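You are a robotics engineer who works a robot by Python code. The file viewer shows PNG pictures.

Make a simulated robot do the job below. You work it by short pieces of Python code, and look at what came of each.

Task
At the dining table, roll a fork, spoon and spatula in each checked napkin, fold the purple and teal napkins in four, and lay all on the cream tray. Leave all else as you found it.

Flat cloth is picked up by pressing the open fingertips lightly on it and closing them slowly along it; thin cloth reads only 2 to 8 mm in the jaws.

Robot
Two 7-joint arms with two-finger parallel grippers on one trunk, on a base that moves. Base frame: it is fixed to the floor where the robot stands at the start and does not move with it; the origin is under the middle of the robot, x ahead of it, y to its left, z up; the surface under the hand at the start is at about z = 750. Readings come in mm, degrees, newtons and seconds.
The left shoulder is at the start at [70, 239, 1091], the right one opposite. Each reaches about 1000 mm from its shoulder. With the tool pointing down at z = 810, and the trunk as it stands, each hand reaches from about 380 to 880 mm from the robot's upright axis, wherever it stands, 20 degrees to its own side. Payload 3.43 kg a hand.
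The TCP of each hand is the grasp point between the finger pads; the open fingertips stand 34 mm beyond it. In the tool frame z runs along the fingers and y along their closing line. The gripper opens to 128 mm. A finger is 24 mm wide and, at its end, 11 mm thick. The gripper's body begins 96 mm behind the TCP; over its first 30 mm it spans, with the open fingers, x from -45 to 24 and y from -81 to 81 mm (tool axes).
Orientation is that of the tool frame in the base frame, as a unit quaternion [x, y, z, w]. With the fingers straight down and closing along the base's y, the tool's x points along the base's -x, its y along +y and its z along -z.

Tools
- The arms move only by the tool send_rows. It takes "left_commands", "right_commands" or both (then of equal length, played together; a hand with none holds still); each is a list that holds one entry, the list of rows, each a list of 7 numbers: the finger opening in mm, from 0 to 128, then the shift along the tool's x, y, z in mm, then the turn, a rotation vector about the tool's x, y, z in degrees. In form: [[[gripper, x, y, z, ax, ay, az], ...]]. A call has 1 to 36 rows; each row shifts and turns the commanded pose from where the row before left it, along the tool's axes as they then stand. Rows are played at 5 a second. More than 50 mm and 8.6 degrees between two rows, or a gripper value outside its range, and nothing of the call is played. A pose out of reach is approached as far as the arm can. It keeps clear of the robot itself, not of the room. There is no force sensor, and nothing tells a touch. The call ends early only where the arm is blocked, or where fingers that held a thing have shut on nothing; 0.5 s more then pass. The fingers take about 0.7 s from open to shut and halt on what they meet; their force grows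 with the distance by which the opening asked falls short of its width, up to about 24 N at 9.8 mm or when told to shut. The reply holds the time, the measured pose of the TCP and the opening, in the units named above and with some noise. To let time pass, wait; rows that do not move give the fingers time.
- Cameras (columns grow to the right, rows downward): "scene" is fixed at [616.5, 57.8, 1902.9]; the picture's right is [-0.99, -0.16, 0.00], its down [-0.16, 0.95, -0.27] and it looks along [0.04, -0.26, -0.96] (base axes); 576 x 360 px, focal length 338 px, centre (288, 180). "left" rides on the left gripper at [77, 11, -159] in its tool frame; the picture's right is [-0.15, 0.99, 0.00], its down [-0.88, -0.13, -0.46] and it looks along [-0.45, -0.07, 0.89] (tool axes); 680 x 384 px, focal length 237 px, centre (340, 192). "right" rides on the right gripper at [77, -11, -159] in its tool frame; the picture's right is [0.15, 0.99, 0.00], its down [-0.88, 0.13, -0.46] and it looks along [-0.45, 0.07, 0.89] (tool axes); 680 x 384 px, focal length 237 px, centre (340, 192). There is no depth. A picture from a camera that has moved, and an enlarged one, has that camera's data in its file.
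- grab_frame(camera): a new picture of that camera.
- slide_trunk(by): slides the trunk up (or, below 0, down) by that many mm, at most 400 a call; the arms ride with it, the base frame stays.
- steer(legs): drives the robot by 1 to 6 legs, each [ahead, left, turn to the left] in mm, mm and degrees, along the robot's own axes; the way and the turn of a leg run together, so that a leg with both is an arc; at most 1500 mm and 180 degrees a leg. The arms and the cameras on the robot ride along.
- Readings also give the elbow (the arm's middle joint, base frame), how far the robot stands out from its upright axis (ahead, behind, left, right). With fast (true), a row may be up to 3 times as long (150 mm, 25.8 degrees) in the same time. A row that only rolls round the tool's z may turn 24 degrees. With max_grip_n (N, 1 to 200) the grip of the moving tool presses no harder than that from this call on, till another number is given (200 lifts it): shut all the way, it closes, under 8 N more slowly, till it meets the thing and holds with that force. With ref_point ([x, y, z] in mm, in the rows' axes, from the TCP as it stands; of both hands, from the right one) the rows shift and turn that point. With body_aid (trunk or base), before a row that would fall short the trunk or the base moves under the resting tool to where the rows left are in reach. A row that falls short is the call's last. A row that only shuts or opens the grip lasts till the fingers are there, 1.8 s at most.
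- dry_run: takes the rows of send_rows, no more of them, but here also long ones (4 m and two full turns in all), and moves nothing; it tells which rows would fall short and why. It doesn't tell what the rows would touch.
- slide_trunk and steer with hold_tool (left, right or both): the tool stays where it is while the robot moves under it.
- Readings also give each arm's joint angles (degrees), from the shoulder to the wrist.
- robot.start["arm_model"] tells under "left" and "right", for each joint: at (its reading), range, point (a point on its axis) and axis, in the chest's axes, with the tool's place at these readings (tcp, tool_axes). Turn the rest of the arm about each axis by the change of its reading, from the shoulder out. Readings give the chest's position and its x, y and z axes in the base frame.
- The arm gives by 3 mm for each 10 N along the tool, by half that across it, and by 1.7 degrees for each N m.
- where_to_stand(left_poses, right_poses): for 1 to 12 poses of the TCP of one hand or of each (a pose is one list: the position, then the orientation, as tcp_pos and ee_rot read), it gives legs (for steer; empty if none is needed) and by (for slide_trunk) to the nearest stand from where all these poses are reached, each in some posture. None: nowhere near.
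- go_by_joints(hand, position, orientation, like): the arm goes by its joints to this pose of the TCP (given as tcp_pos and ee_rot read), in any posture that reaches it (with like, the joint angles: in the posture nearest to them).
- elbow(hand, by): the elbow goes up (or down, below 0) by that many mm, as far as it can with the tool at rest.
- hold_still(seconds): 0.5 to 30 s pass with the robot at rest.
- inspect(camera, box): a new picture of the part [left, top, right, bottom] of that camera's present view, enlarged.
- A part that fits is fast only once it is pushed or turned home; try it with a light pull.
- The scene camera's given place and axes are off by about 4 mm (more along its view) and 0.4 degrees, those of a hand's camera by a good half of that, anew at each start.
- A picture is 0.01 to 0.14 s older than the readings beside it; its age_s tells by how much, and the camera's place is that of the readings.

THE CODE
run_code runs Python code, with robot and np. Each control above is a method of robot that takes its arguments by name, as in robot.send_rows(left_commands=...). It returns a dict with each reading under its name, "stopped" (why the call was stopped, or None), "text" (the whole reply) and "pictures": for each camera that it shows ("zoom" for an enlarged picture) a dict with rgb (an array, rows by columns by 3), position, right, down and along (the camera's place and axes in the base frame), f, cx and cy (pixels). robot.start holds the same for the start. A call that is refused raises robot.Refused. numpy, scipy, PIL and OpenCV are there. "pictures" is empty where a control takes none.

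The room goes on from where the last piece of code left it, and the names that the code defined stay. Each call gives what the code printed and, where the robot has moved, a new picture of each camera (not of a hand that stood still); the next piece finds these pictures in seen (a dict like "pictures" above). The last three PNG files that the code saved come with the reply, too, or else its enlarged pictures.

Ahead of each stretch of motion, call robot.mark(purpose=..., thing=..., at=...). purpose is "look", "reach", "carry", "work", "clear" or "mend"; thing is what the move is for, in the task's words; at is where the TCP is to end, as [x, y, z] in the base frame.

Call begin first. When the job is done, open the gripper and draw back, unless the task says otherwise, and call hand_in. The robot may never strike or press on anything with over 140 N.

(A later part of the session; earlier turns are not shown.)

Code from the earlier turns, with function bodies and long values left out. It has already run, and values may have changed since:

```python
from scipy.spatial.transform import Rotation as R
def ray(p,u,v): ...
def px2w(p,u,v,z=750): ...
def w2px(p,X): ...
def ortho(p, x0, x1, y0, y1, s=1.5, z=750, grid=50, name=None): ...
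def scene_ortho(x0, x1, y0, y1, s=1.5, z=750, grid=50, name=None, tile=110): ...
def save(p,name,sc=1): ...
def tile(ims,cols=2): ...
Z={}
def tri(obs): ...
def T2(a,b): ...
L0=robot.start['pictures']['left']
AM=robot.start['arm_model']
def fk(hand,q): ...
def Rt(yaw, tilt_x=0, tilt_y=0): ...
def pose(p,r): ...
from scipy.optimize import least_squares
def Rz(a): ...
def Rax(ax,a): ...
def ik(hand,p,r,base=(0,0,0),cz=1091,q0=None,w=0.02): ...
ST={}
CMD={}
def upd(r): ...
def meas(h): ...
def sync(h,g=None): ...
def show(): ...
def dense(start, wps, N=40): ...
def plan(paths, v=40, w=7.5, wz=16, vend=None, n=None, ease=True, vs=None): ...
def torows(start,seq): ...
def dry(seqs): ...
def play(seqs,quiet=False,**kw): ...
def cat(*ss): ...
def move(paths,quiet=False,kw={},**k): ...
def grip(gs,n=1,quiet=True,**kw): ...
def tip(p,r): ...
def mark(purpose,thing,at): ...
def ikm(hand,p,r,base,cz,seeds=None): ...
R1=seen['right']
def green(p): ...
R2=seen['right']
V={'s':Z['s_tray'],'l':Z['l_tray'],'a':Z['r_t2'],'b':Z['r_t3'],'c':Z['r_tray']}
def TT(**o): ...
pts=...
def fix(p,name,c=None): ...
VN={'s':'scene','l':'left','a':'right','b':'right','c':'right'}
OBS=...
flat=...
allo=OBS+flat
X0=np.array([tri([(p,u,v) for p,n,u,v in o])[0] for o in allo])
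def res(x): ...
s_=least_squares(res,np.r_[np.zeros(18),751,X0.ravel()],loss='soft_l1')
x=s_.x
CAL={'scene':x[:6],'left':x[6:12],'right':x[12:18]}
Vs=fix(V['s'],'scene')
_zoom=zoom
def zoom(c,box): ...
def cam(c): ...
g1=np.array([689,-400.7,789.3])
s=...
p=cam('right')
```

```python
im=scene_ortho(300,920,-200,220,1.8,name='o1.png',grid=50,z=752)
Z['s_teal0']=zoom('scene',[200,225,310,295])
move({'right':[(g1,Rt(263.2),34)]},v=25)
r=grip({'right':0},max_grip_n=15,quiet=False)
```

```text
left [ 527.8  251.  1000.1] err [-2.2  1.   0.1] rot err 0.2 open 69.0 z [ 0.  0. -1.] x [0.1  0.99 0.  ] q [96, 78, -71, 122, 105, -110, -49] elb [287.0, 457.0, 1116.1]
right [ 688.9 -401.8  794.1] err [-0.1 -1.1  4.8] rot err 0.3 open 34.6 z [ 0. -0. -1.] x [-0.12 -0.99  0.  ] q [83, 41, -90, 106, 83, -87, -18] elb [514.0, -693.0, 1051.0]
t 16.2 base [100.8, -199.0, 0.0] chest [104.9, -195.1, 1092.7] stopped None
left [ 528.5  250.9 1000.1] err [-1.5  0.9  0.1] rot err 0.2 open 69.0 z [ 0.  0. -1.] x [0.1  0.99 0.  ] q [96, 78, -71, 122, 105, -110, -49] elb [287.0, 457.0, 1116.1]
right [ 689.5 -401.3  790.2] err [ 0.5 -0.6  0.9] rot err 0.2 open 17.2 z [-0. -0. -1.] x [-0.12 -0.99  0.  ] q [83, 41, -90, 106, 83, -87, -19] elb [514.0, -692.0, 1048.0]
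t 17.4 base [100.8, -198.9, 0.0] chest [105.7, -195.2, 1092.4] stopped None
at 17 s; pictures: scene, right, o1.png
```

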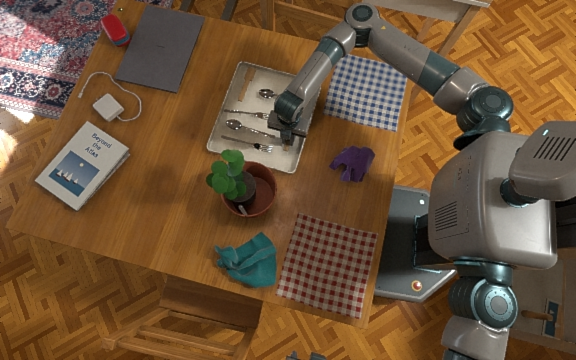

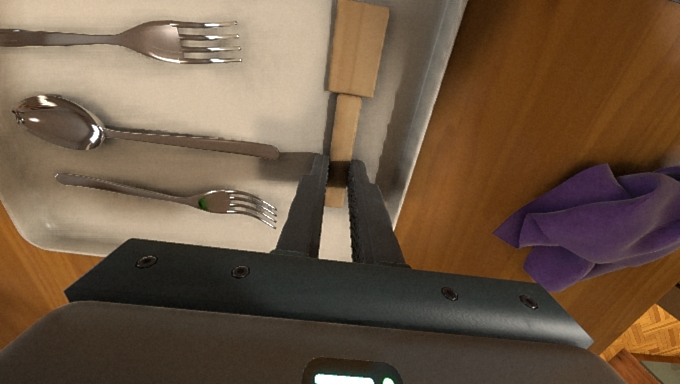

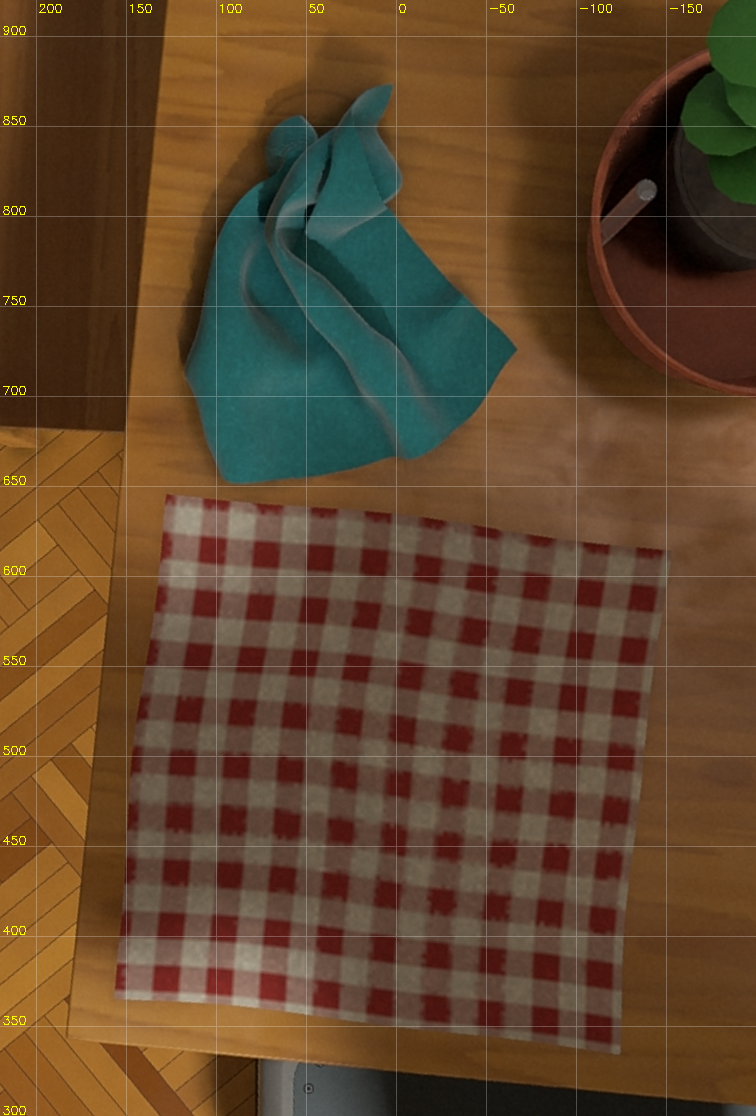

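```python
Cr=np.array([529.5,-3.7,0]); ur=np.array([np.sin(np.radians(6.3)),np.cos(np.radians(6.3)),0]); Rr_=Rt(263.7)
p1=Cr-25*ur+[0,0,789.5]
s=plan({'right':[(g1+[-5,0,55],Rr_,0),([610,-320,875],Rr_,0),(p1+[8,-40,55],Rr_,0),(p1+[0,0,15],Rr_,0),(p1,Rr_,0)]},vs=[30,42,42,30,14])
dry(s); mark('carry','spatula',p1); play(s)
mark('clear','spatula',p1+[0,0,60])
grip({'right':32},quiet=False)
```

```text
DRY: every row is in reach
left [ 529.   250.5 1000.1] err [-1.   0.5  0.1] rot err 0.2 open 69.0 z [ 0.  0. -1.] x [0.1  0.99 0.  ] q [98, 78, -73, 122, 105, -110, -49] elb [288.0, 456.0, 1118.0]
right [527.  -29.  788.1] err [ 0.2 -0.5 -1.4] rot err 0.3 open 17.2 z [ 0. -0. -1.] x [-0.11 -0.99  0.  ] q [84, -6, -94, 101, 83, -88, 24] elb [593.0, -361.0, 1044.0]
t 21.0 base [100.8, -199.0, 0.0] chest [106.2, -193.7, 1091.8] stopped None
left [ 528.9  250.7 1000. ] err [-1.1  0.7  0. ] rot err 0.2 open 69.0 z [ 0.  0. -1.] x [0.1  0.99 0.  ] q [98, 78, -73, 122, 105, -110, -49] elb [288.0, 456.0, 1118.0]
right [527.  -29.3 788. ] err [ 0.2 -0.8 -1.5] rot err 0.3 open 32.3 z [ 0. -0. -1.] x [-0.11 -0.99  0.  ] q [84, -6, -94, 101, 83, -88, 24] elb [593.0, -361.0, 1044.0]
t 21.6 base [100.8, -198.9, 0.0] chest [106.1, -193.7, 1091.8] stopped None
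at 22 s; pictures: scene, right
```

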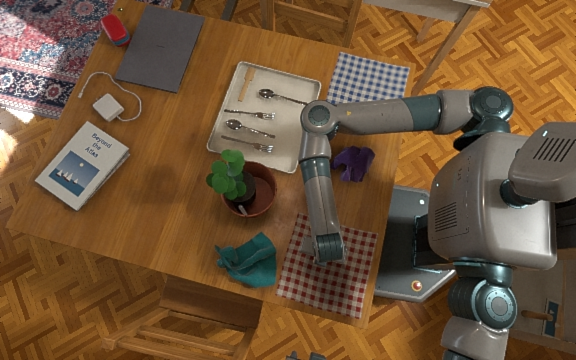

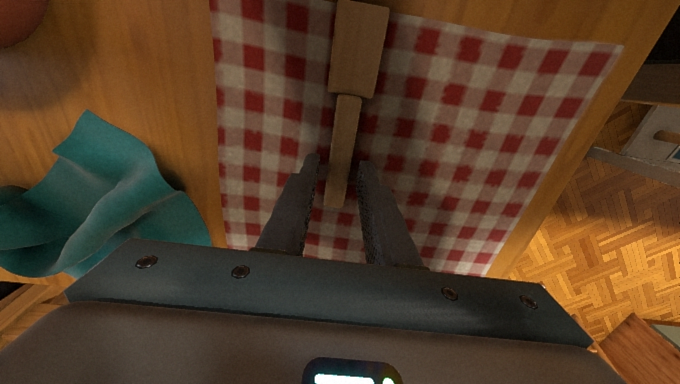

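```python
p=cam('right'); ortho(p,320,680,-200,200,2.5,z=753,grid=20,name='o1.png')
print(p['position'],p['along'])
```

```text
[ 528.60894012 -104.05424062  943.85751226] [-0.01692856  0.45001245 -0.89286181]
at 22 s; pictures: o1.png
```

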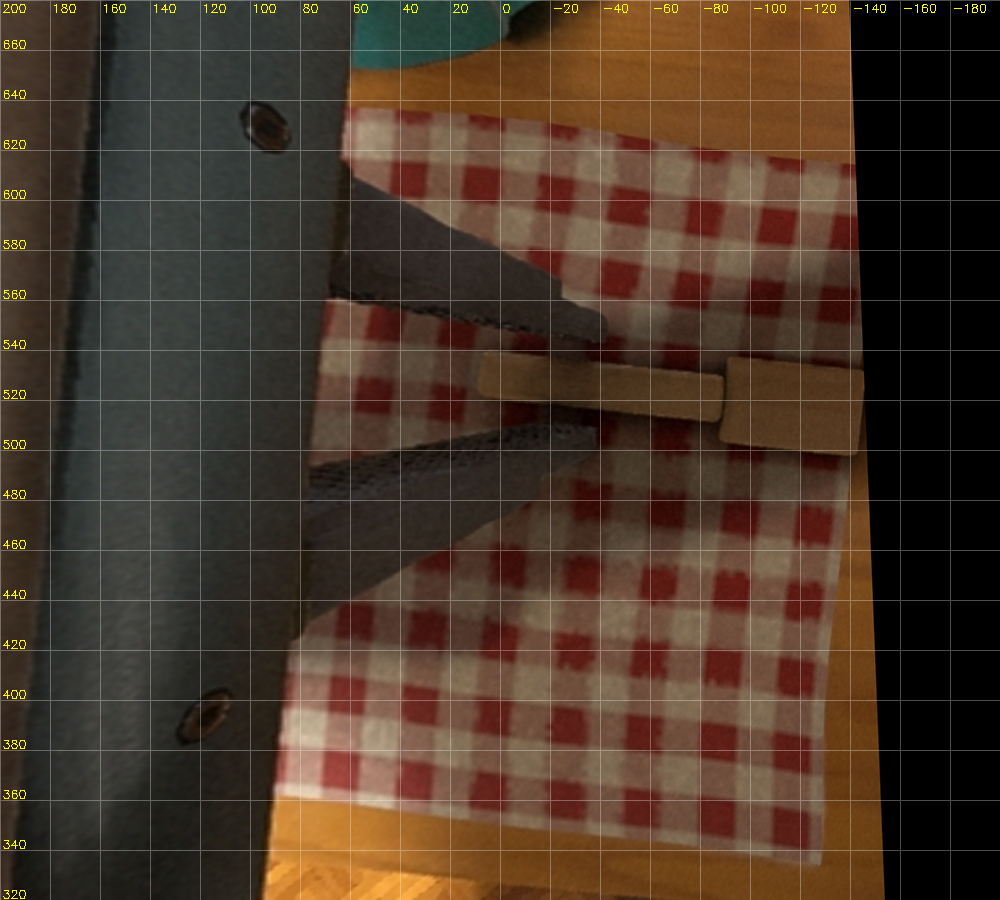

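```python
print(r['time'],r['pictures'].keys())
q=fix(r['pictures']['right'],'right'); print(q['position'])
ortho(q,620,860,-520,-280,3.5,z=758,grid=20,name='o1.png')
save(r['pictures']['scene']['rgb'][50:190,190:340],'z1.png',5)
```

```text
17.4 dict_keys([])
Traceback (most recent call last):
  File "code20", line 3, in <module>
    q=fix(r['pictures']['right'],'right'); print(q['position'])
          ~~~~~~~~~~~~~^^^^^^^^^
KeyError: 'right'
at 22 s; pictures: none, as the robot has not moved
```

```python
mark('mend','spatula',p1+33*ur)
grip({'right':8},n=4,max_grip_n=8,quiet=False)
p=cam('right'); ortho(p,440,620,-180,60,3,z=756,grid=20,name='o1.png')
scene_ortho(580,1000,-720,-260,2,z=758,name='o2.png');
```

```text
left [ 528.9  250.7 1000. ] err [-1.1  0.7  0. ] rot err 0.2 open 69.0 z [ 0.  0. -1.] x [0.1  0.99 0.  ] q [98, 78, -73, 122, 105, -110, -49] elb [288.0, 456.0, 1118.0]
right [526.9 -29.7 788.2] err [ 0.1 -1.2 -1.3] rot err 0.3 open 17.5 z [ 0. -0. -1.] x [-0.11 -0.99  0.  ] q [84, -6, -94, 102, 83, -88, 24] elb [593.0, -362.0, 1044.0]
t 23.4 base [100.8, -199.0, 0.0] chest [106.1, -193.7, 1091.8] stopped None
at 23 s; pictures: scene, right, o1.png, o2.png
```

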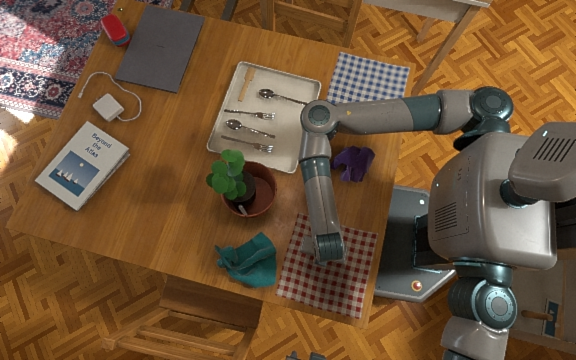

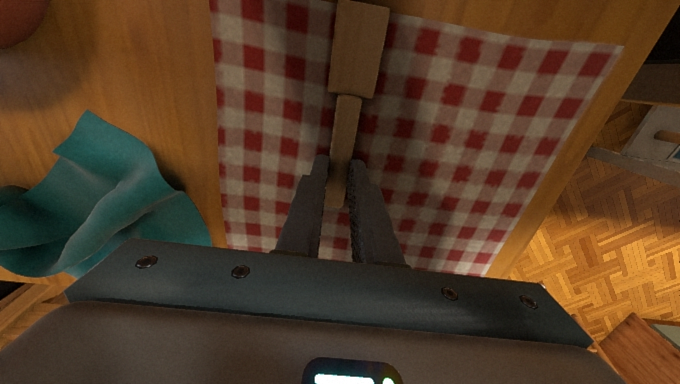

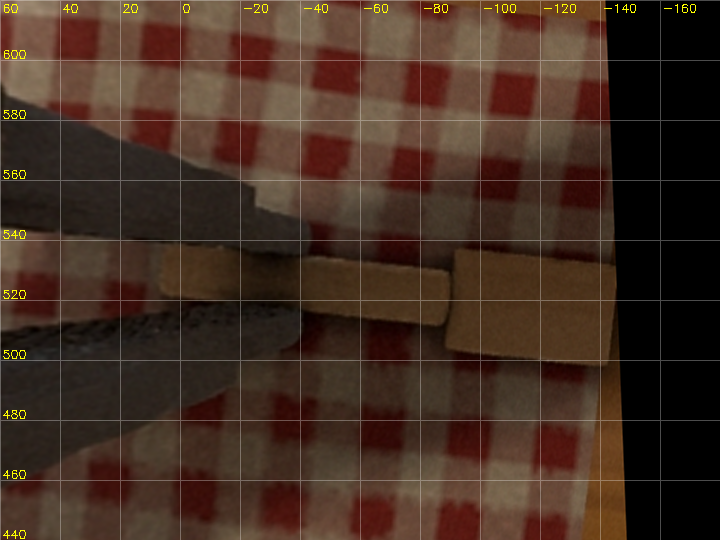

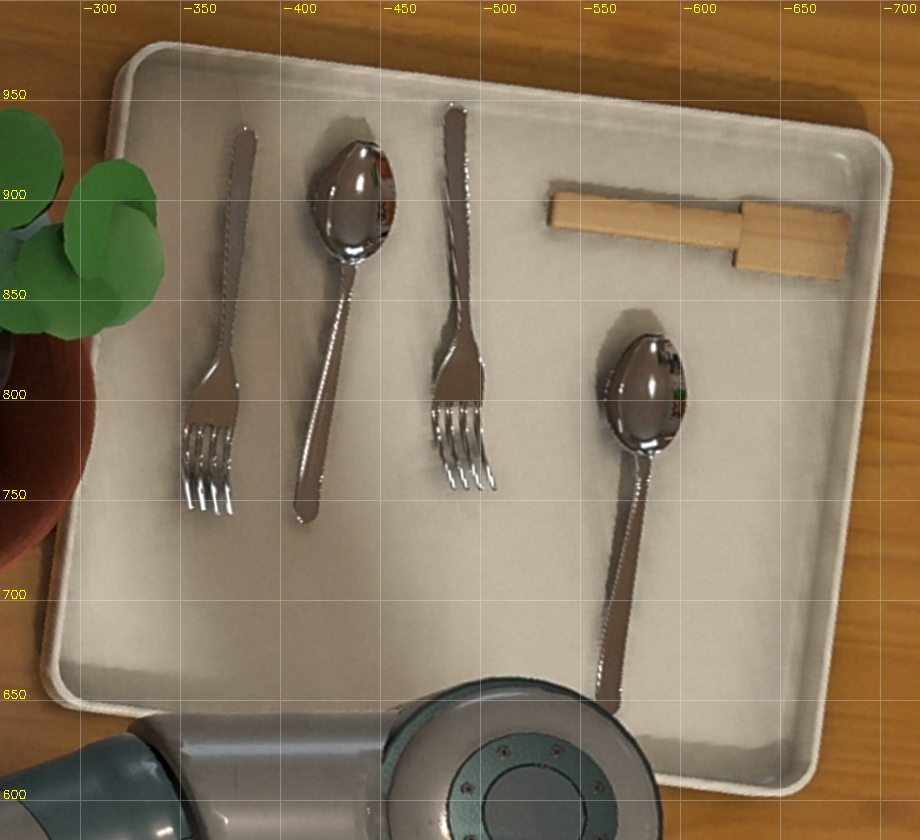

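```python
p2=p1+36*ur
move({'right':[(p1+8*ur+[0,0,9],Rr_,8),(p1+28*ur+[0,0,9],Rr_,8),(p2+[0,0,0.5],Rr_,8)]},v=16,quiet=True)
mark('clear','spatula',p2+[0,0,60]); grip({'right':32})
# spoonL
hL=np.array([738.7,-413.8]); nL=np.array([866.3,-430.2]); d=(nL-hL)/np.linalg.norm(nL-hL); yawS=np.degrees(np.arctan2(-d[1],-d[0]))%360
g2=np.r_[hL+100*d,762+34]; print(yawS,g2)
s=plan({'right':[(p2+[0,0,50],Rr_,34),([600,-230,885],Rt(240),36),([760,-400,875],Rt(190),36),(g2+[0,0,40],Rt(yawS),34)]},vs=[30,42,42,35])
dry(s); mark('reach','spoon',g2); play(s)
p=cam('right'); ortho(p,720,960,-520,-330,3.5,z=768,grid=20,name='o1.png')
scene_ortho(320,680,-200,200,2,z=756,name='o2.png');
```

```text
172.6761174941754 [ 837.88413923 -426.54780473  796.        ]
DRY: every row is in reach
left [ 528.7  250.6 1000.1] err [-1.3  0.6  0.1] rot err 0.2 open 69.0 z [ 0.  0. -1.] x [0.1  0.99 0.  ] q [98, 78, -73, 122, 105, -110, -49] elb [286.0, 457.0, 1118.0]
right [ 838.3 -427.5  835.9] err [ 0.4 -1.  -0.1] rot err 0.4 open 34.6 z [-0.   -0.01 -1.  ] x [-0.99  0.13  0.  ] q [87, 30, -87, 71, 87, -91, 48] elb [559.0, -622.0, 1073.0]
t 29.6 base [100.8, -199.0, 0.0] chest [106.5, -195.2, 1091.7] stopped None
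at 30 s; pictures: scene, right, o1.png, o2.png
```

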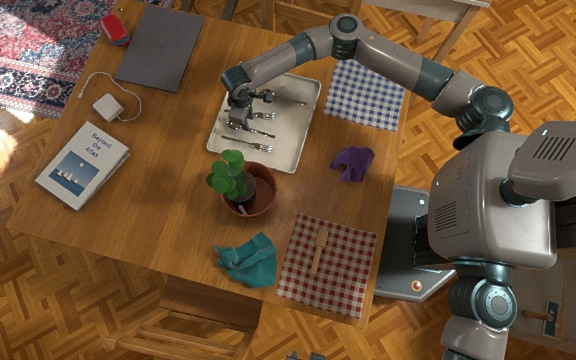

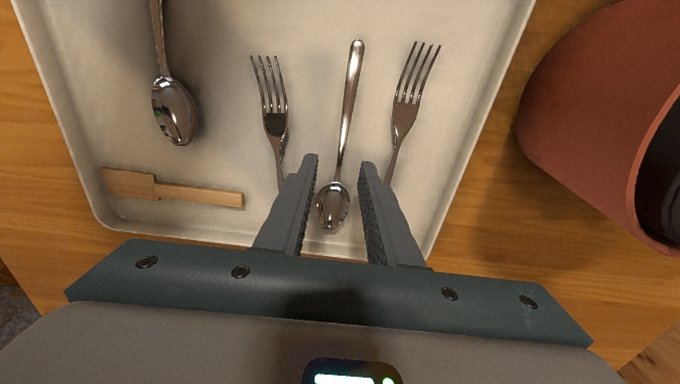

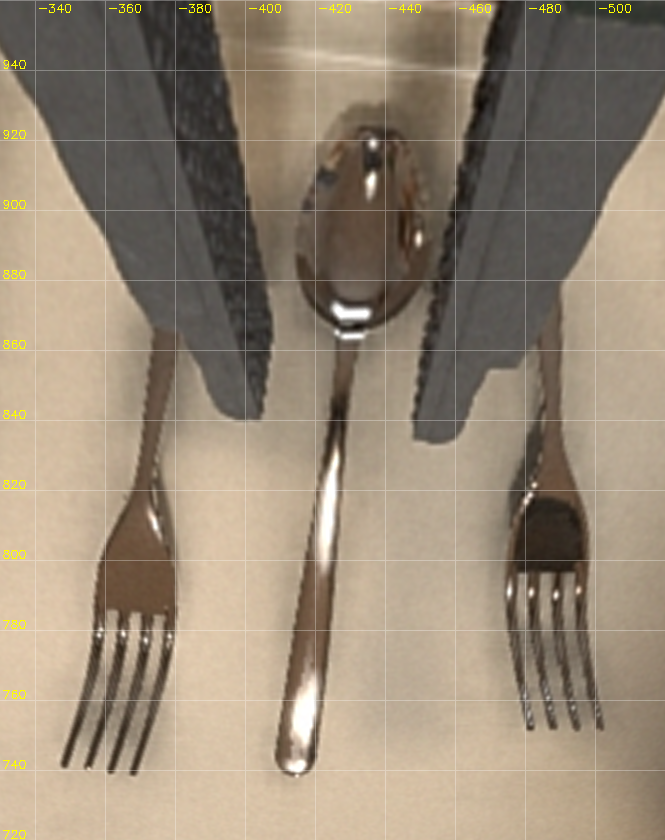

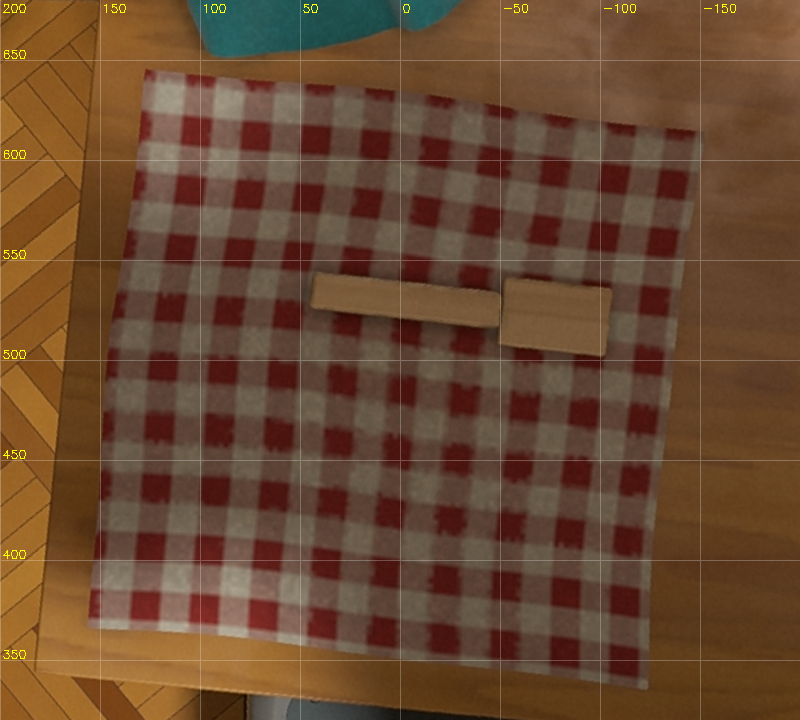

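```python
g2=g2+[0,1,0]
move({'right':[(g2+[0,0,8],Rt(yawS),26),(g2,Rt(yawS),22)]},vs=[25,10],quiet=True)
grip({'right':0},n=4,max_grip_n=12,quiet=False)
p=cam('right'); ortho(p,720,960,-520,-330,3,z=768,grid=20,name='o1.png');
```

```text
left [ 528.9  250.6 1000. ] err [-1.1  0.6  0. ] rot err 0.2 open 69.0 z [ 0.  0. -1.] x [0.1  0.99 0.  ] q [98, 78, -73, 122, 105, -110, -49] elb [286.0, 457.0, 1118.0]
right [ 838.1 -427.   795.8] err [ 0.2 -1.5 -0.2] rot err 0.2 open 6.3 z [-0. -0. -1.] x [-0.99  0.13 -0.  ] q [84, 30, -87, 71, 85, -88, 48] elb [558.0, -621.0, 1051.0]
t 32.7 base [100.8, -198.9, 0.0] chest [106.6, -195.3, 1091.7] stopped None
at 33 s; pictures: scene, right, o1.png
```

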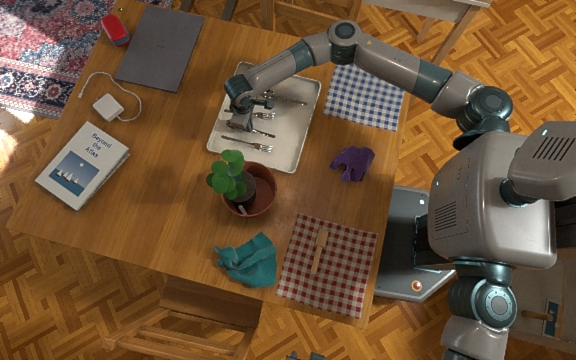

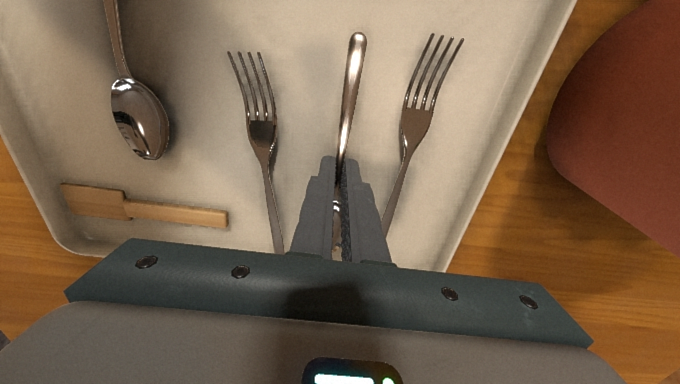

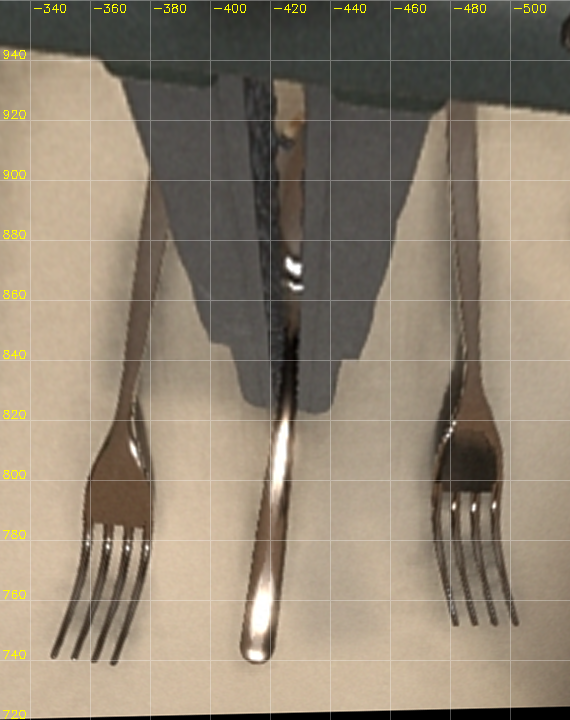

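```python
p3=Cr+16*ur+[0,0.7,799.8]
s=plan({'right':[(g2+[-5,0,55],Rt(yawS),0),([690,-385,885],Rt(205),0),([580,-220,885],Rt(250),0),(p3+[3,-20,45],Rr_,0),(p3+[0,0,12],Rr_,0),(p3,Rr_,0)]},vs=[28,42,42,42,25,10])
dry(s); mark('carry','spoon',p3); play(s)
save(cam('right'),'z1.png')
mark('clear','spoon',p3+[0,0,50]); grip({'right':24},n=2,quiet=False)
p=cam('right'); ortho(p,440,620,-140,140,3,z=764,grid=20,name='o1.png');
```

```text
DRY: every row is in reach
left [ 528.9  250.6 1000.1] err [-1.1  0.6  0.1] rot err 0.2 open 69.0 z [ 0.  0. -1.] x [0.1  0.99 0.  ] q [98, 78, -73, 122, 105, -110, -49] elb [288.0, 456.0, 1118.0]
right [532.1  12.6 798.8] err [ 0.8 -0.3 -1. ] rot err 0.4 open 6.6 z [-0.   -0.01 -1.  ] x [-0.11 -0.99  0.01] q [84, -11, -92, 94, 84, -89, 21] elb [584.0, -322.0, 1046.0]
t 37.5 base [100.8, -199.0, 0.0] chest [106.1, -193.5, 1091.3] stopped None
left [528.9 250.7 999.9] err [-1.1  0.7 -0.1] rot err 0.2 open 69.0 z [ 0.  0. -1.] x [0.1  0.99 0.  ] q [98, 78, -73, 122, 105, -110, -49] elb [288.0, 456.0, 1118.0]
right [531.7  12.8 798.1] err [ 0.4 -0.1 -1.7] rot err 0.5 open 24.4 z [ 0.01 -0.01 -1.  ] x [-0.11 -0.99  0.01] q [84, -11, -93, 94, 84, -89, 21] elb [584.0, -322.0, 1046.0]
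t 38.6 base [100.8, -198.9, 0.0] chest [106.1, -193.4, 1091.3] stopped None
at 39 s; pictures: scene, right, z1.png, o1.png
```

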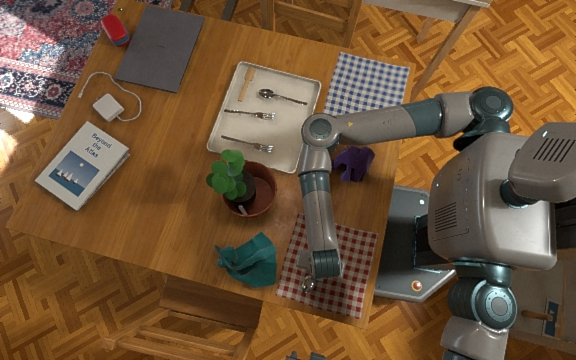

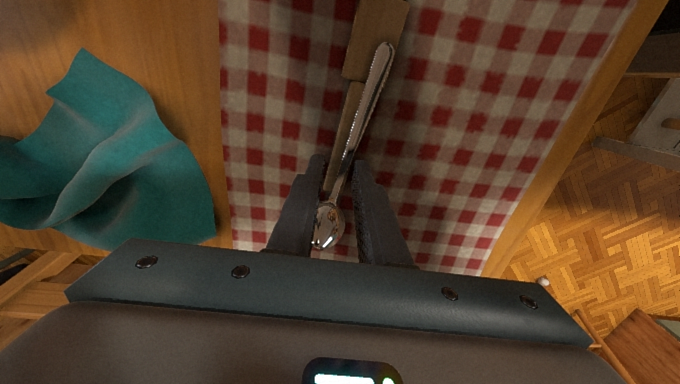

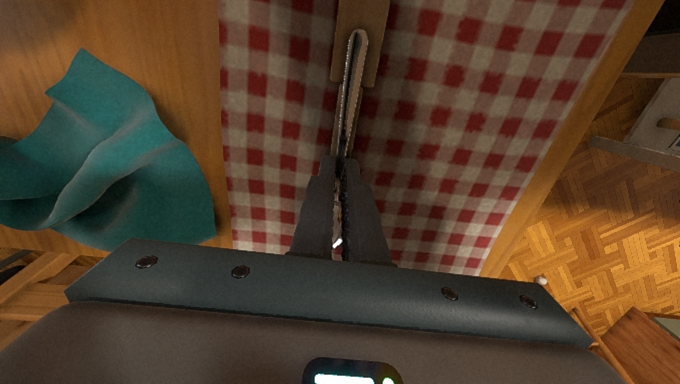

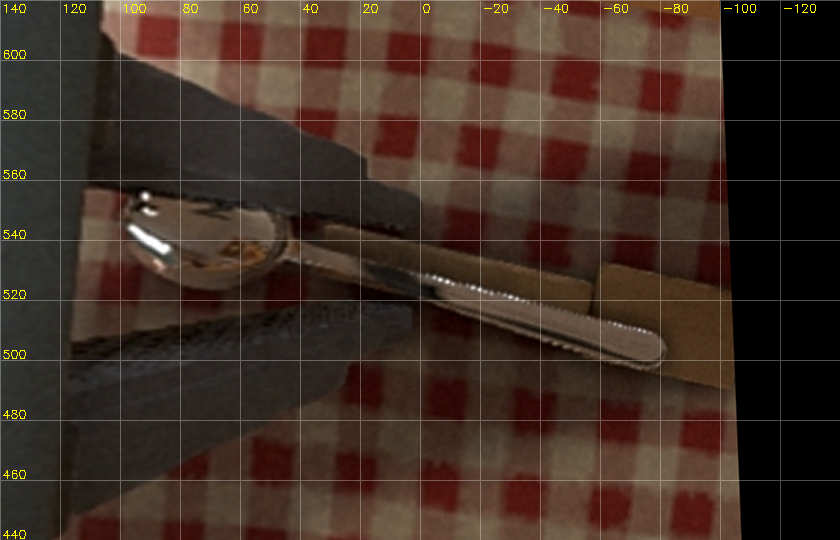

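```python
hF=np.array([935.6,-383.5]); nF=np.array([825,-369.8]); d=(nF-hF)/np.linalg.norm(nF-hF); yawF=np.degrees(np.arctan2(d[1],d[0]))%360
g3=np.r_[hF+92*d,757.3+34]+[0,1,0]; print(yawF,g3)
s=plan({'right':[(p3+[0,0,50],Rr_,28),([600,-230,890],Rt(240),32),([760,-375,880],Rt(190),32),(g3+[0,0,40],Rt(yawF),30)]},vs=[28,42,42,35])
mark('reach','fork',g3); play(s)
p=cam('right'); ortho(p,720,960,-460,-300,3,z=764,grid=20,name='o1.png')
scene_ortho(420,660,-170,170,3,z=762,name='o2.png',grid=20);
```

```text
172.93875188243467 [ 844.29779162 -371.19041361  791.3       ]
left [ 528.7  250.5 1000.1] err [-1.3  0.5  0.1] rot err 0.2 open 69.0 z [ 0.  0. -1.] x [0.1  0.99 0.  ] q [98, 78, -74, 123, 105, -109, -49] elb [286.0, 457.0, 1119.0]
right [ 844.  -372.7  830.9] err [-0.3 -1.5 -0.4] rot err 0.2 open 30.4 z [-0. -0. -1.] x [-0.99  0.12 -0.  ] q [86, 24, -87, 68, 86, -90, 51] elb [575.0, -583.0, 1070.0]
t 43.0 base [100.8, -199.0, 0.0] chest [106.6, -195.1, 1092.8] stopped None
at 43 s; pictures: scene, right, o1.png, o2.png
```

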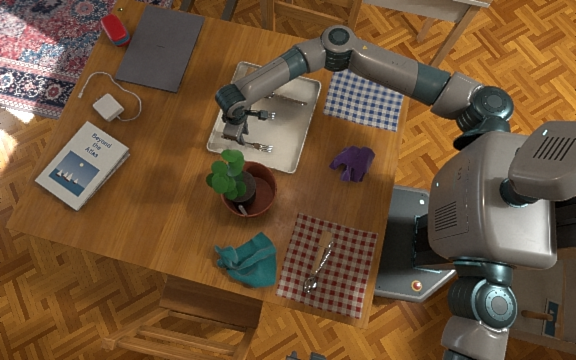

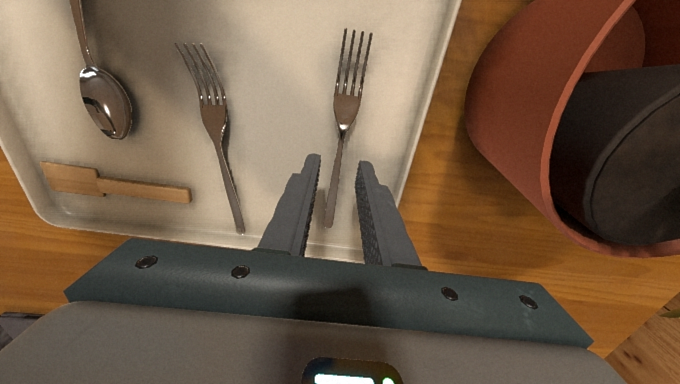

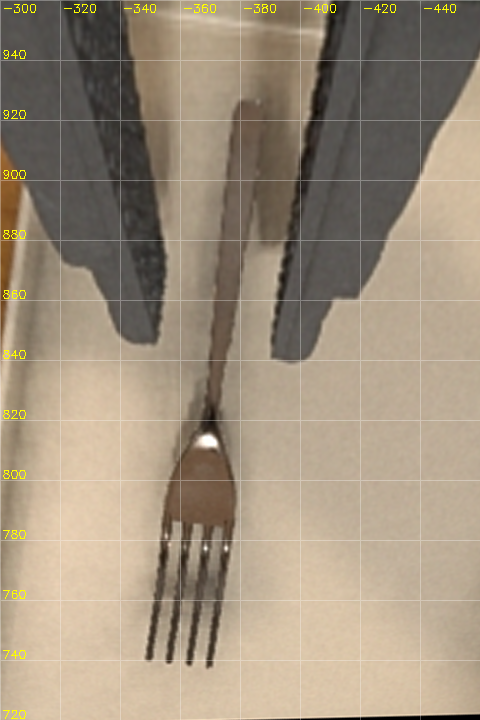

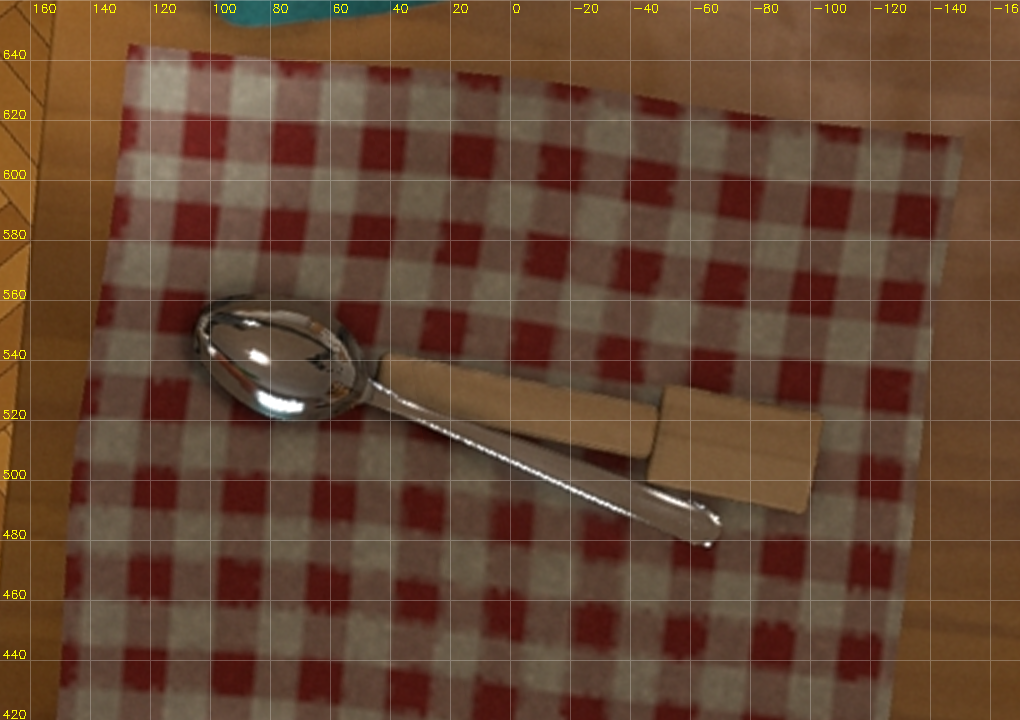

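```python
move({'right':[(g3+[0,0,8],Rt(yawF),25),(g3,Rt(yawF),22)]},vs=[25,10],quiet=True)
grip({'right':0},n=4,max_grip_n=12,quiet=False)
p=cam('right'); a=ortho(p,720,960,-460,-300,3,z=764,grid=20,name='z1.png')
assert 3<ST['right_opening']<10
Rf=Rax([np.cos(np.radians(14)),-np.sin(np.radians(14)),0],5.5)*Rt(256)
p4=tip([524.4,-26.3,769],Rf)
s=plan({'right':[(g3+[-5,-5,55],Rt(yawF),0),([690,-385,885],Rt(205),0),([580,-230,885],Rt(245),0),(p4+[3,-20,45],Rf,0),(p4+[0,0,14],Rf,0),(p4,Rf,0)]},vs=[28,42,42,42,25,10])
mark('carry','fork',p4); play(s)
p=cam('right'); ortho(p,440,620,-140,140,3,z=766,grid=20,name='o1.png');
```

```text
left [ 528.9  250.5 1000. ] err [-1.1  0.5  0. ] rot err 0.2 open 69.0 z [ 0.  0. -1.] x [0.1  0.99 0.  ] q [98, 78, -74, 122, 105, -109, -49] elb [286.0, 457.0, 1119.0]
right [ 844.7 -372.6  791. ] err [ 0.4 -1.4 -0.3] rot err 0.0 open 6.9 z [ 0.  0. -1.] x [-0.99  0.12  0.  ] q [83, 24, -87, 68, 84, -87, 50] elb [574.0, -581.0, 1047.0]
t 46.1 base [100.8, -198.9, 0.0] chest [106.7, -195.1, 1092.8] stopped None
left [ 528.9  250.6 1000. ] err [-1.1  0.6  0. ] rot err 0.2 open 69.0 z [ 0.  0. -1.] x [0.1  0.99 0.  ] q [98, 78, -73, 122, 105, -110, -49] elb [288.0, 456.0, 1118.0]
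right [524.1 -30.2 801.5] err [ 0.5 -0.7 -1.3] rot err 0.3 open 6.9 z [ 0.02  0.09 -1.  ] x [-0.24 -0.97 -0.09] q [83, -3, -91, 106, 80, -87, 33] elb [595.0, -382.0, 1036.0]
t 50.8 base [100.8, -199.0, 0.0] chest [106.2, -193.8, 1091.3] stopped None
at 51 s; pictures: scene, right, z1.png, o1.png
```

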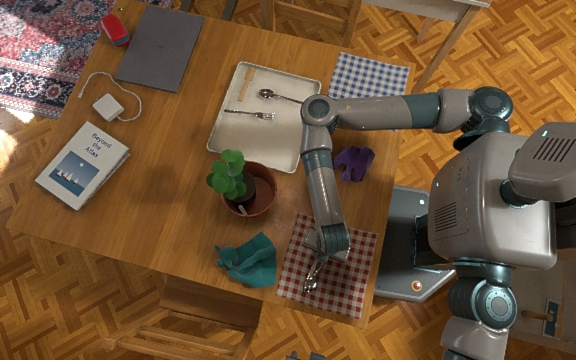

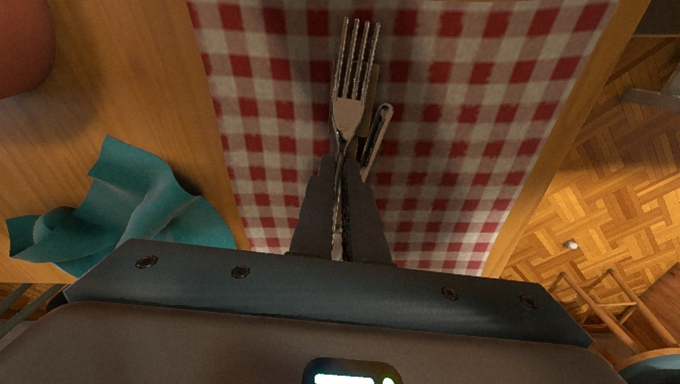

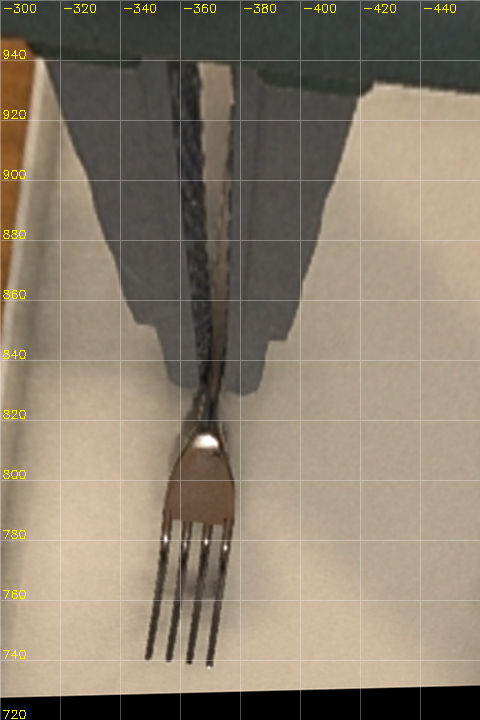

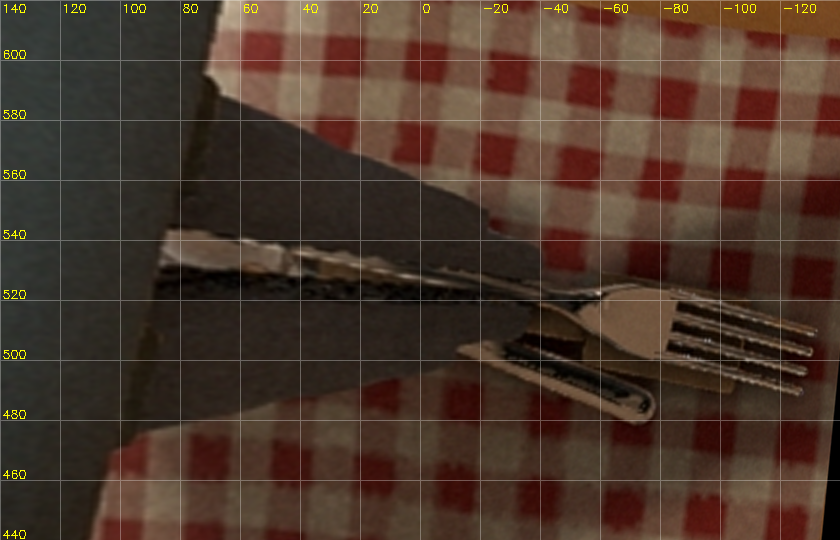

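```python
df=np.array([np.sin(np.radians(14)),np.cos(np.radians(14)),0])
move({'right':[(p4+7*df+[0,0,2],Rf,0),(p4+14*df+[0,0,0.5],Rf,0)]},v=8,quiet=True)
mark('clear','fork',p4+[20,-60,100]); grip({'right':20},n=2)
move({'right':[(p4+14*df+[0,0,40],Rf,24),([560,-110,890],Rt(264),50)]},vs=[22,35])
scene_ortho(420,660,-170,170,3,z=762,name='o2.png',grid=20)
def frame(c,ang):
    a=np.radians(ang); return np.array([c[0],c[1],0.]),np.array([np.cos(a),np.sin(a),0]),np.array([-np.sin(a),np.cos(a),0])
def RT(h,ang,tilt):
    # tilt>0: hand leans toward the robot (fingers point ahead)
    a=np.radians(ang); ey=[-np.sin(a),np.cos(a),0]
    return Rax(ey,-tilt)*Rt(90+ang if h=='left' else 270+ang)
print(RT('left',0,30).apply([0,0,1]))
C,ex,ey=frame((529.5,-3.7),-6.3)
for base,cz in [((0,55,-6),1091),((-40,60,-6),1091),((0,55,-6),1190),((40,50,-6),1190)]:
    print(base,cz)
    for h,sg in(('left',1),('right',-1)):
        q=[95,40,-88,90,90,-92,0]
        for s0,z,t in [(90,752,0),(0,770,30),(-10,760,-20),(-10,760,-40),(-30,790,10),(-50,770,58),(-100,770,58)]:
            Rr=RT(h,-6.3,t); p=tip(C+s0*ex+sg*68*ey+[0,0,z],Rr)
            q,e,pts_=ik(h,p,Rr,base,cz,q); print(' ',h,s0,t,q.round(),round(e,1),pts_[3].round())
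```

```text
left [528.9 250.8 999.9] err [-1.1  0.8 -0.1] rot err 0.2 open 69.0 z [ 0.  0. -1.] x [0.1  0.99 0.  ] q [98, 78, -73, 122, 105, -110, -49] elb [287.0, 456.0, 1117.0]
right [ 560.2 -110.5  888.5] err [ 0.2 -0.5 -1.5] rot err 0.1 open 48.5 z [ 0.  0. -1.] x [-0.1  -0.99 -0.  ] q [91, 6, -85, 109, 92, -94, 19] elb [602.0, -447.0, 1099.0]
t 54.2 base [100.8, -198.9, 0.0] chest [106.2, -194.1, 1091.7] stopped None
[ 0.5        0.        -0.8660254]
(0, 55, -6) 1091
  left 90 0 [ 85.  22. -93.  92.  85. -85. -20.] 0.0 [ 518.  373. 1053.]
  left 0 30 [ 79.  26. -95. 132.  48. -98.  15.] 0.0 [ 506.  401. 1015.]
  left -10 -20 [  73.   21.  -77.   94.   94. -104.  -17.] 0.0 [504. 371. 978.]
  left -10 -40 [  72.   15.  -78.   72.  106. -113.  -28.] 0.0 [508. 325. 969.]
  left -30 10 [  71.   25.  -74.  124.   70. -106.    3.] 0.0 [496. 398. 971.]
  left -50 58 [  95.   -5. -139.  142.   30. -113.   69.] 11.6 [ 515.  186. 1104.]
  left -100 58 [  97.  -21. -144.  142.   46. -113.   88.] 31.0 [ 471.   76. 1113.]
  right 90 0 [ 85.  23. -93.  93.  85. -85. -20.] 0.0 [ 436. -369. 1054.]
  right 0 30 [ 79.  27. -95. 133.  47. -98.  15.] 0.0 [ 418. -393. 1015.]
  right -10 -20 [  73.   23.  -77.   94.   94. -104.  -17.] 0.0 [ 423. -364.  979.]
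  right -10 -40 [  72.   16.  -78.   73.  106. -113.  -28.] 0.0 [ 438. -320.  969.]
  right -30 10 [  71.   26.  -74.  125.   70. -106.    3.] 0.0 [ 409. -388.  970.]
  right -50 58 [  95.   -5. -140.  142.   31. -113.   71.] 14.8 [ 477. -174. 1106.]
  right -100 58 [  97.  -21. -145.  142.   46. -113.   90.] 34.0 [ 457.  -59. 1112.]
(-40, 60, -6) 1091
  left 90 0 [ 85.  19. -93.  83.  86. -85. -26.] 0.0 [ 481.  358. 1053.]
  left 0 30 [ 79.  26. -94. 126.  48. -94.   9.] 0.0 [ 464.  411. 1017.]
  left -10 -20 [  74.   19.  -76.   84.   92. -105.  -24.] 0.0 [469. 357. 983.]
  left -10 -40 [  76.   11.  -83.   59.  107. -113.  -37.] 0.0 [476. 299. 993.]
  left -30 10 [  74.   25.  -77.  117.   70. -102.   -3.] 0.0 [461. 404. 991.]
  left -50 58 [  85.   13. -126.  140.   16. -113.   42.] 0.0 [ 484.  316. 1037.]
  left -100 58 [  96.   -9. -141.  142.   33. -113.   74.] 15.6 [ 467.  163. 1110.]
  right 90 0 [ 85.  21. -93.  84.  86. -85. -26.] 0.0 [ 404. -346. 1054.]
  right 0 30 [ 79.  28. -93. 127.  48. -94.   9.] 0.0 [ 375. -394. 1017.]
  right -10 -20 [  74.   20.  -76.   85.   93. -105.  -24.] 0.0 [ 392. -343.  985.]
  right -10 -40 [  76.   13.  -82.   61.  107. -113.  -36.] 0.0 [ 413. -288.  992.]
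  right -30 10 [  74.   27.  -76.  118.   70. -102.   -3.] 0.0 [ 373. -387.  991.]
  right -50 58 [  85.   14. -127.  141.   16. -113.   43.] 0.1 [ 418. -302. 1040.]
  right -100 58 [  96.   -9. -142.  142.   34. -113.   76.] 19.3 [ 435. -140. 1111.]
(0, 55, -6) 1190
  left 90 0 [ 77.  20. -97.  87.  79. -78. -21.] 0.0 [ 511.  363. 1098.]
  left 0 30 [  69.   26. -100.  126.   34.  -93.   13.] 0.0 [ 484.  405. 1041.]
  left -10 -20 [ 64.  20. -79.  89.  85. -99. -23.] 0.0 [ 485.  365. 1019.]
  left -10 -40 [  64.   12.  -77.   64.   96. -110.  -36.] 0.0 [ 488.  306. 1010.]
  left -30 10 [  58.   25.  -75.  121.   55. -104.   -4.] 0.0 [458. 403. 986.]
  left -50 58 [  49.   23. -108.  133.  -17. -112.   10.] 0.0 [412. 396. 918.]
  left -100 58 [  33.   24.  -99.  137.  -31. -113.   -5.] 0.0 [330. 410. 849.]
  right 90 0 [ 77.  22. -97.  88.  79. -78. -21.] 0.0 [ 432. -357. 1099.]
  right 0 30 [  68.   27. -100.  127.   34.  -93.   13.] 0.0 [ 396. -392. 1042.]
  right -10 -20 [ 64.  21. -79.  89.  85. -99. -23.] 0.0 [ 406. -354. 1021.]
  right -10 -40 [  64.   14.  -77.   65.   96. -110.  -36.] 0.0 [ 422. -298. 1011.]
  right -30 10 [  58.   26.  -75.  121.   55. -104.   -4.] 0.0 [ 371. -385.  987.]
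  right -50 58 [  48.   25. -107.  134.  -17. -112.   10.] 0.0 [ 326. -369.  918.]
  right -100 58 [  33.   25.  -99.  137.  -31. -113.   -4.] 0.0 [ 246. -364.  853.]
(40, 50, -6) 1190
  left 90 0 [ 77.  23. -98.  96.  77. -79. -15.] 0.0 [ 547.  374. 1095.]
  left 0 30 [  68.   25. -103.  132.   32.  -97.   18.] 0.0 [ 523.  394. 1034.]
  left -10 -20 [ 63.  23. -80.  97.  85. -99. -17.] 0.0 [ 518.  378. 1013.]
  left -10 -40 [  62.   16.  -78.   75.   98. -108.  -29.] 0.0 [ 520.  331. 1000.]
  left -30 10 [  58.   25.  -78.  127.   55. -106.    2.] 0.0 [495. 401. 982.]
  left -50 58 [  36.   24. -100.  136.  -28. -113.   -2.] 0.0 [385. 404. 860.]
  left -100 58 [  24.   24.  -96.  139.  -40. -113.  -12.] 0.0 [313. 408. 818.]
  right 90 0 [ 77.  24. -98.  97.  77. -78. -15.] 0.0 [ 465. -377. 1097.]
  right 0 30 [  68.   26. -103.  132.   32.  -97.   18.] 0.0 [ 437. -390. 1034.]
  right -10 -20 [ 63.  24. -80.  98.  85. -98. -17.] 0.0 [ 436. -374. 1015.]
  right -10 -40 [  62.   17.  -78.   76.   98. -108.  -29.] 0.0 [ 449. -329. 1001.]
  right -30 10 [  57.   26.  -77.  128.   55. -105.    2.] 0.0 [ 408. -391.  984.]
  right -50 58 [  36.   25. -100.  137.  -28. -113.   -2.] 0.0 [ 302. -370.  863.]
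  right -100 58 [  24.   25.  -96.  139.  -40. -113.  -11.] 0.0 [ 230. -359.  821.]
at 54 s; pictures: scene, right, o2.png
```

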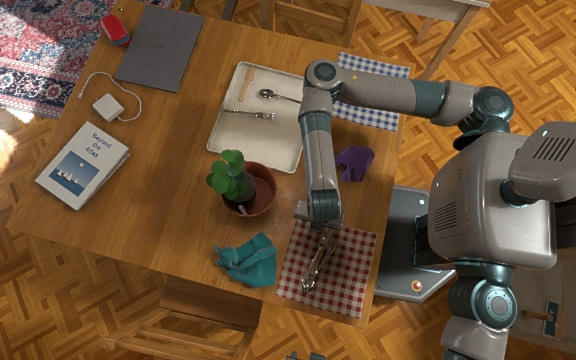

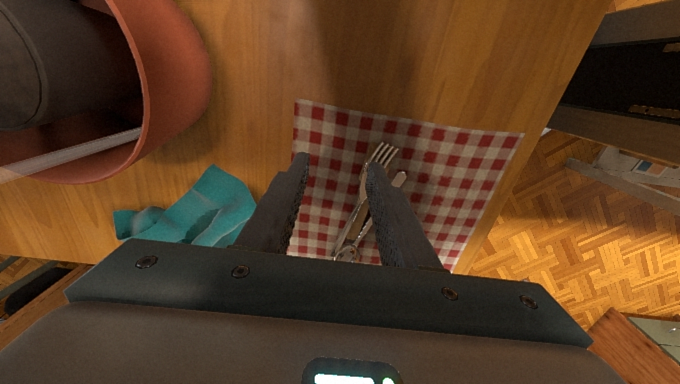

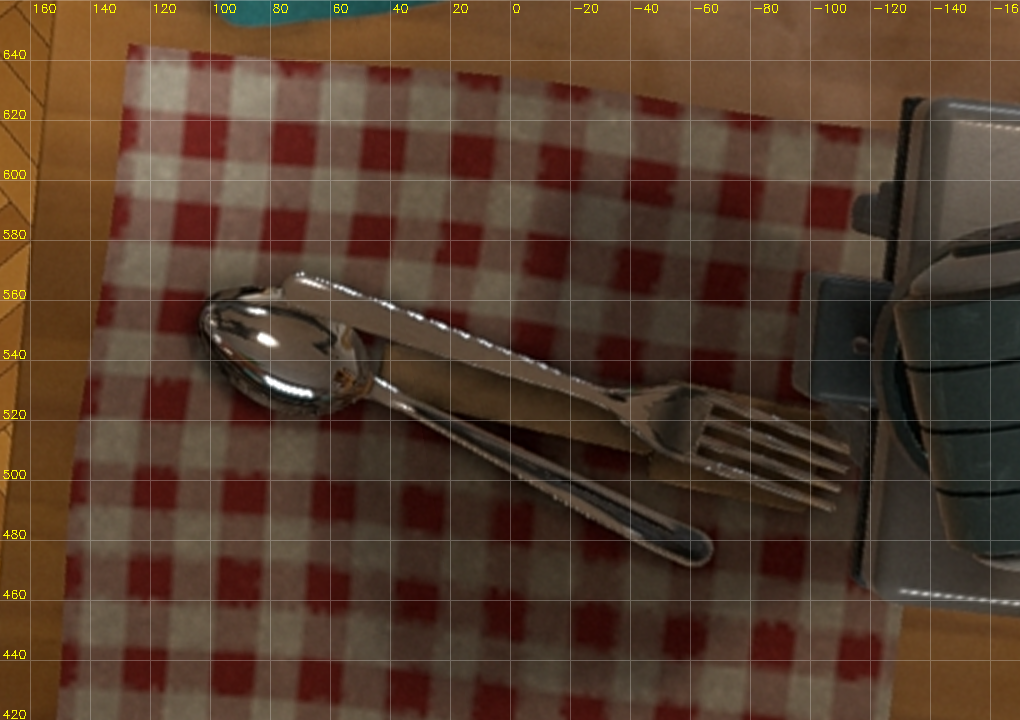

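```python
def margin(h,q):
    rng=np.array(AM[h]['range']); return min((q-rng[:,0]).min(),(rng[:,1]-q).min())
for bx in(-60,-110,-150):
  for cz in (1091,1190,1270):
    base=(bx,55-bx*0.11,-6); q=[95,40,-88,90,90,-92,0]; out=[]
    for s0,z,t in [(90,752,0),(0,770,30),(-10,760,-20),(-10,760,-40),(-30,790,10),(-50,770,58),(-100,770,58),(-130,770,58)]:
        Rr=RT('right',-6.3,t); p=tip(C+s0*ex-68*ey+[0,0,z],Rr)
        q,e,pts_=ik('right',p,Rr,base,cz,q); out.append('%.0f/j4 %d j6 %d ez %d'%(e,q[3],q[5],pts_[3][2]))
    print(bx,cz,' | '.join(out))
Z['pot2']=cam('right'); save(zoom('right',[0,0,260,220]),'z1.png',2)
```

```text
-60 1091 0/j4 78 j6 -84 ez 1054 | 0/j4 123 j6 -92 ez 1017 | 0/j4 80 j6 -105 ez 987 | 0/j4 53 j6 -112 ez 1004 | 0/j4 114 j6 -99 ez 1002 | 0/j4 138 j6 -112 ez 944 | 10/j4 141 j6 -112 ez 1097 | 23/j4 141 j6 -112 ez 1114
-60 1190 0/j4 73 j6 -77 ez 1099 | 0/j4 117 j6 -86 ez 1047 | 0/j4 75 j6 -100 ez 1028 | 0/j4 42 j6 -112 ez 1032 | 0/j4 111 j6 -102 ez 986 | 0/j4 127 j6 -101 ez 913 | 0/j4 132 j6 -107 ez 894 | 0/j4 135 j6 -111 ez 881
-60 1270 0/j4 66 j6 -71 ez 1135 | 0/j4 110 j6 -81 ez 1075 | 0/j4 67 j6 -96 ez 1065 | 0/j4 18 j6 -107 ez 1091 | 0/j4 105 j6 -98 ez 1002 | 0/j4 116 j6 -89 ez 938 | 0/j4 121 j6 -93 ez 925 | 0/j4 123 j6 -96 ez 917
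-110 1091 0/j4 64 j6 -84 ez 1053 | 0/j4 114 j6 -87 ez 1016 | 0/j4 66 j6 -107 ez 994 | 0/j4 24 j6 -112 ez 1034 | 0/j4 105 j6 -85 ez 1075 | 0/j4 131 j6 -103 ez 975 | 0/j4 138 j6 -112 ez 955 | 0/j4 141 j6 -112 ez 1065
-110 1190 0/j4 58 j6 -77 ez 1098 | 0/j4 109 j6 -82 ez 1048 | 0/j4 60 j6 -101 ez 1037 | 11/j4 10 j6 -110 ez 1070 | 0/j4 101 j6 -98 ez 1001 | 0/j4 121 j6 -94 ez 920 | 0/j4 127 j6 -100 ez 903 | 0/j4 130 j6 -104 ez 892
-110 1270 0/j4 48 j6 -71 ez 1133 | 0/j4 102 j6 -77 ez 1074 | 0/j4 50 j6 -97 ez 1076 | 28/j4 9 j6 -102 ez 1112 | 0/j4 96 j6 -94 ez 1024 | 0/j4 111 j6 -83 ez 948 | 0/j4 116 j6 -88 ez 935 | 0/j4 119 j6 -91 ez 928
-150 1091 0/j4 49 j6 -84 ez 1052 | 0/j4 107 j6 -85 ez 1013 | 0/j4 52 j6 -108 ez 1003 | 23/j4 10 j6 -112 ez 1029 | 0/j4 97 j6 -79 ez 1099 | 0/j4 126 j6 -96 ez 993 | 0/j4 133 j6 -105 ez 977 | 0/j4 137 j6 -110 ez 965
-150 1190 0/j4 41 j6 -77 ez 1096 | 0/j4 101 j6 -79 ez 1044 | 0/j4 44 j6 -102 ez 1049 | 36/j4 9 j6 -106 ez 1079 | 0/j4 93 j6 -96 ez 1008 | 0/j4 116 j6 -88 ez 920 | 0/j4 123 j6 -94 ez 905 | 0/j4 126 j6 -98 ez 895
-150 1270 0/j4 25 j6 -71 ez 1131 | 0/j4 94 j6 -74 ez 1065 | 0/j4 29 j6 -96 ez 1097 | 52/j4 9 j6 -99 ez 1121 | 0/j4 88 j6 -92 ez 1027 | 0/j4 106 j6 -78 ez 944 | 0/j4 112 j6 -83 ez 932 | 0/j4 115 j6 -85 ez 925
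at 54 s; pictures: z1.png
```

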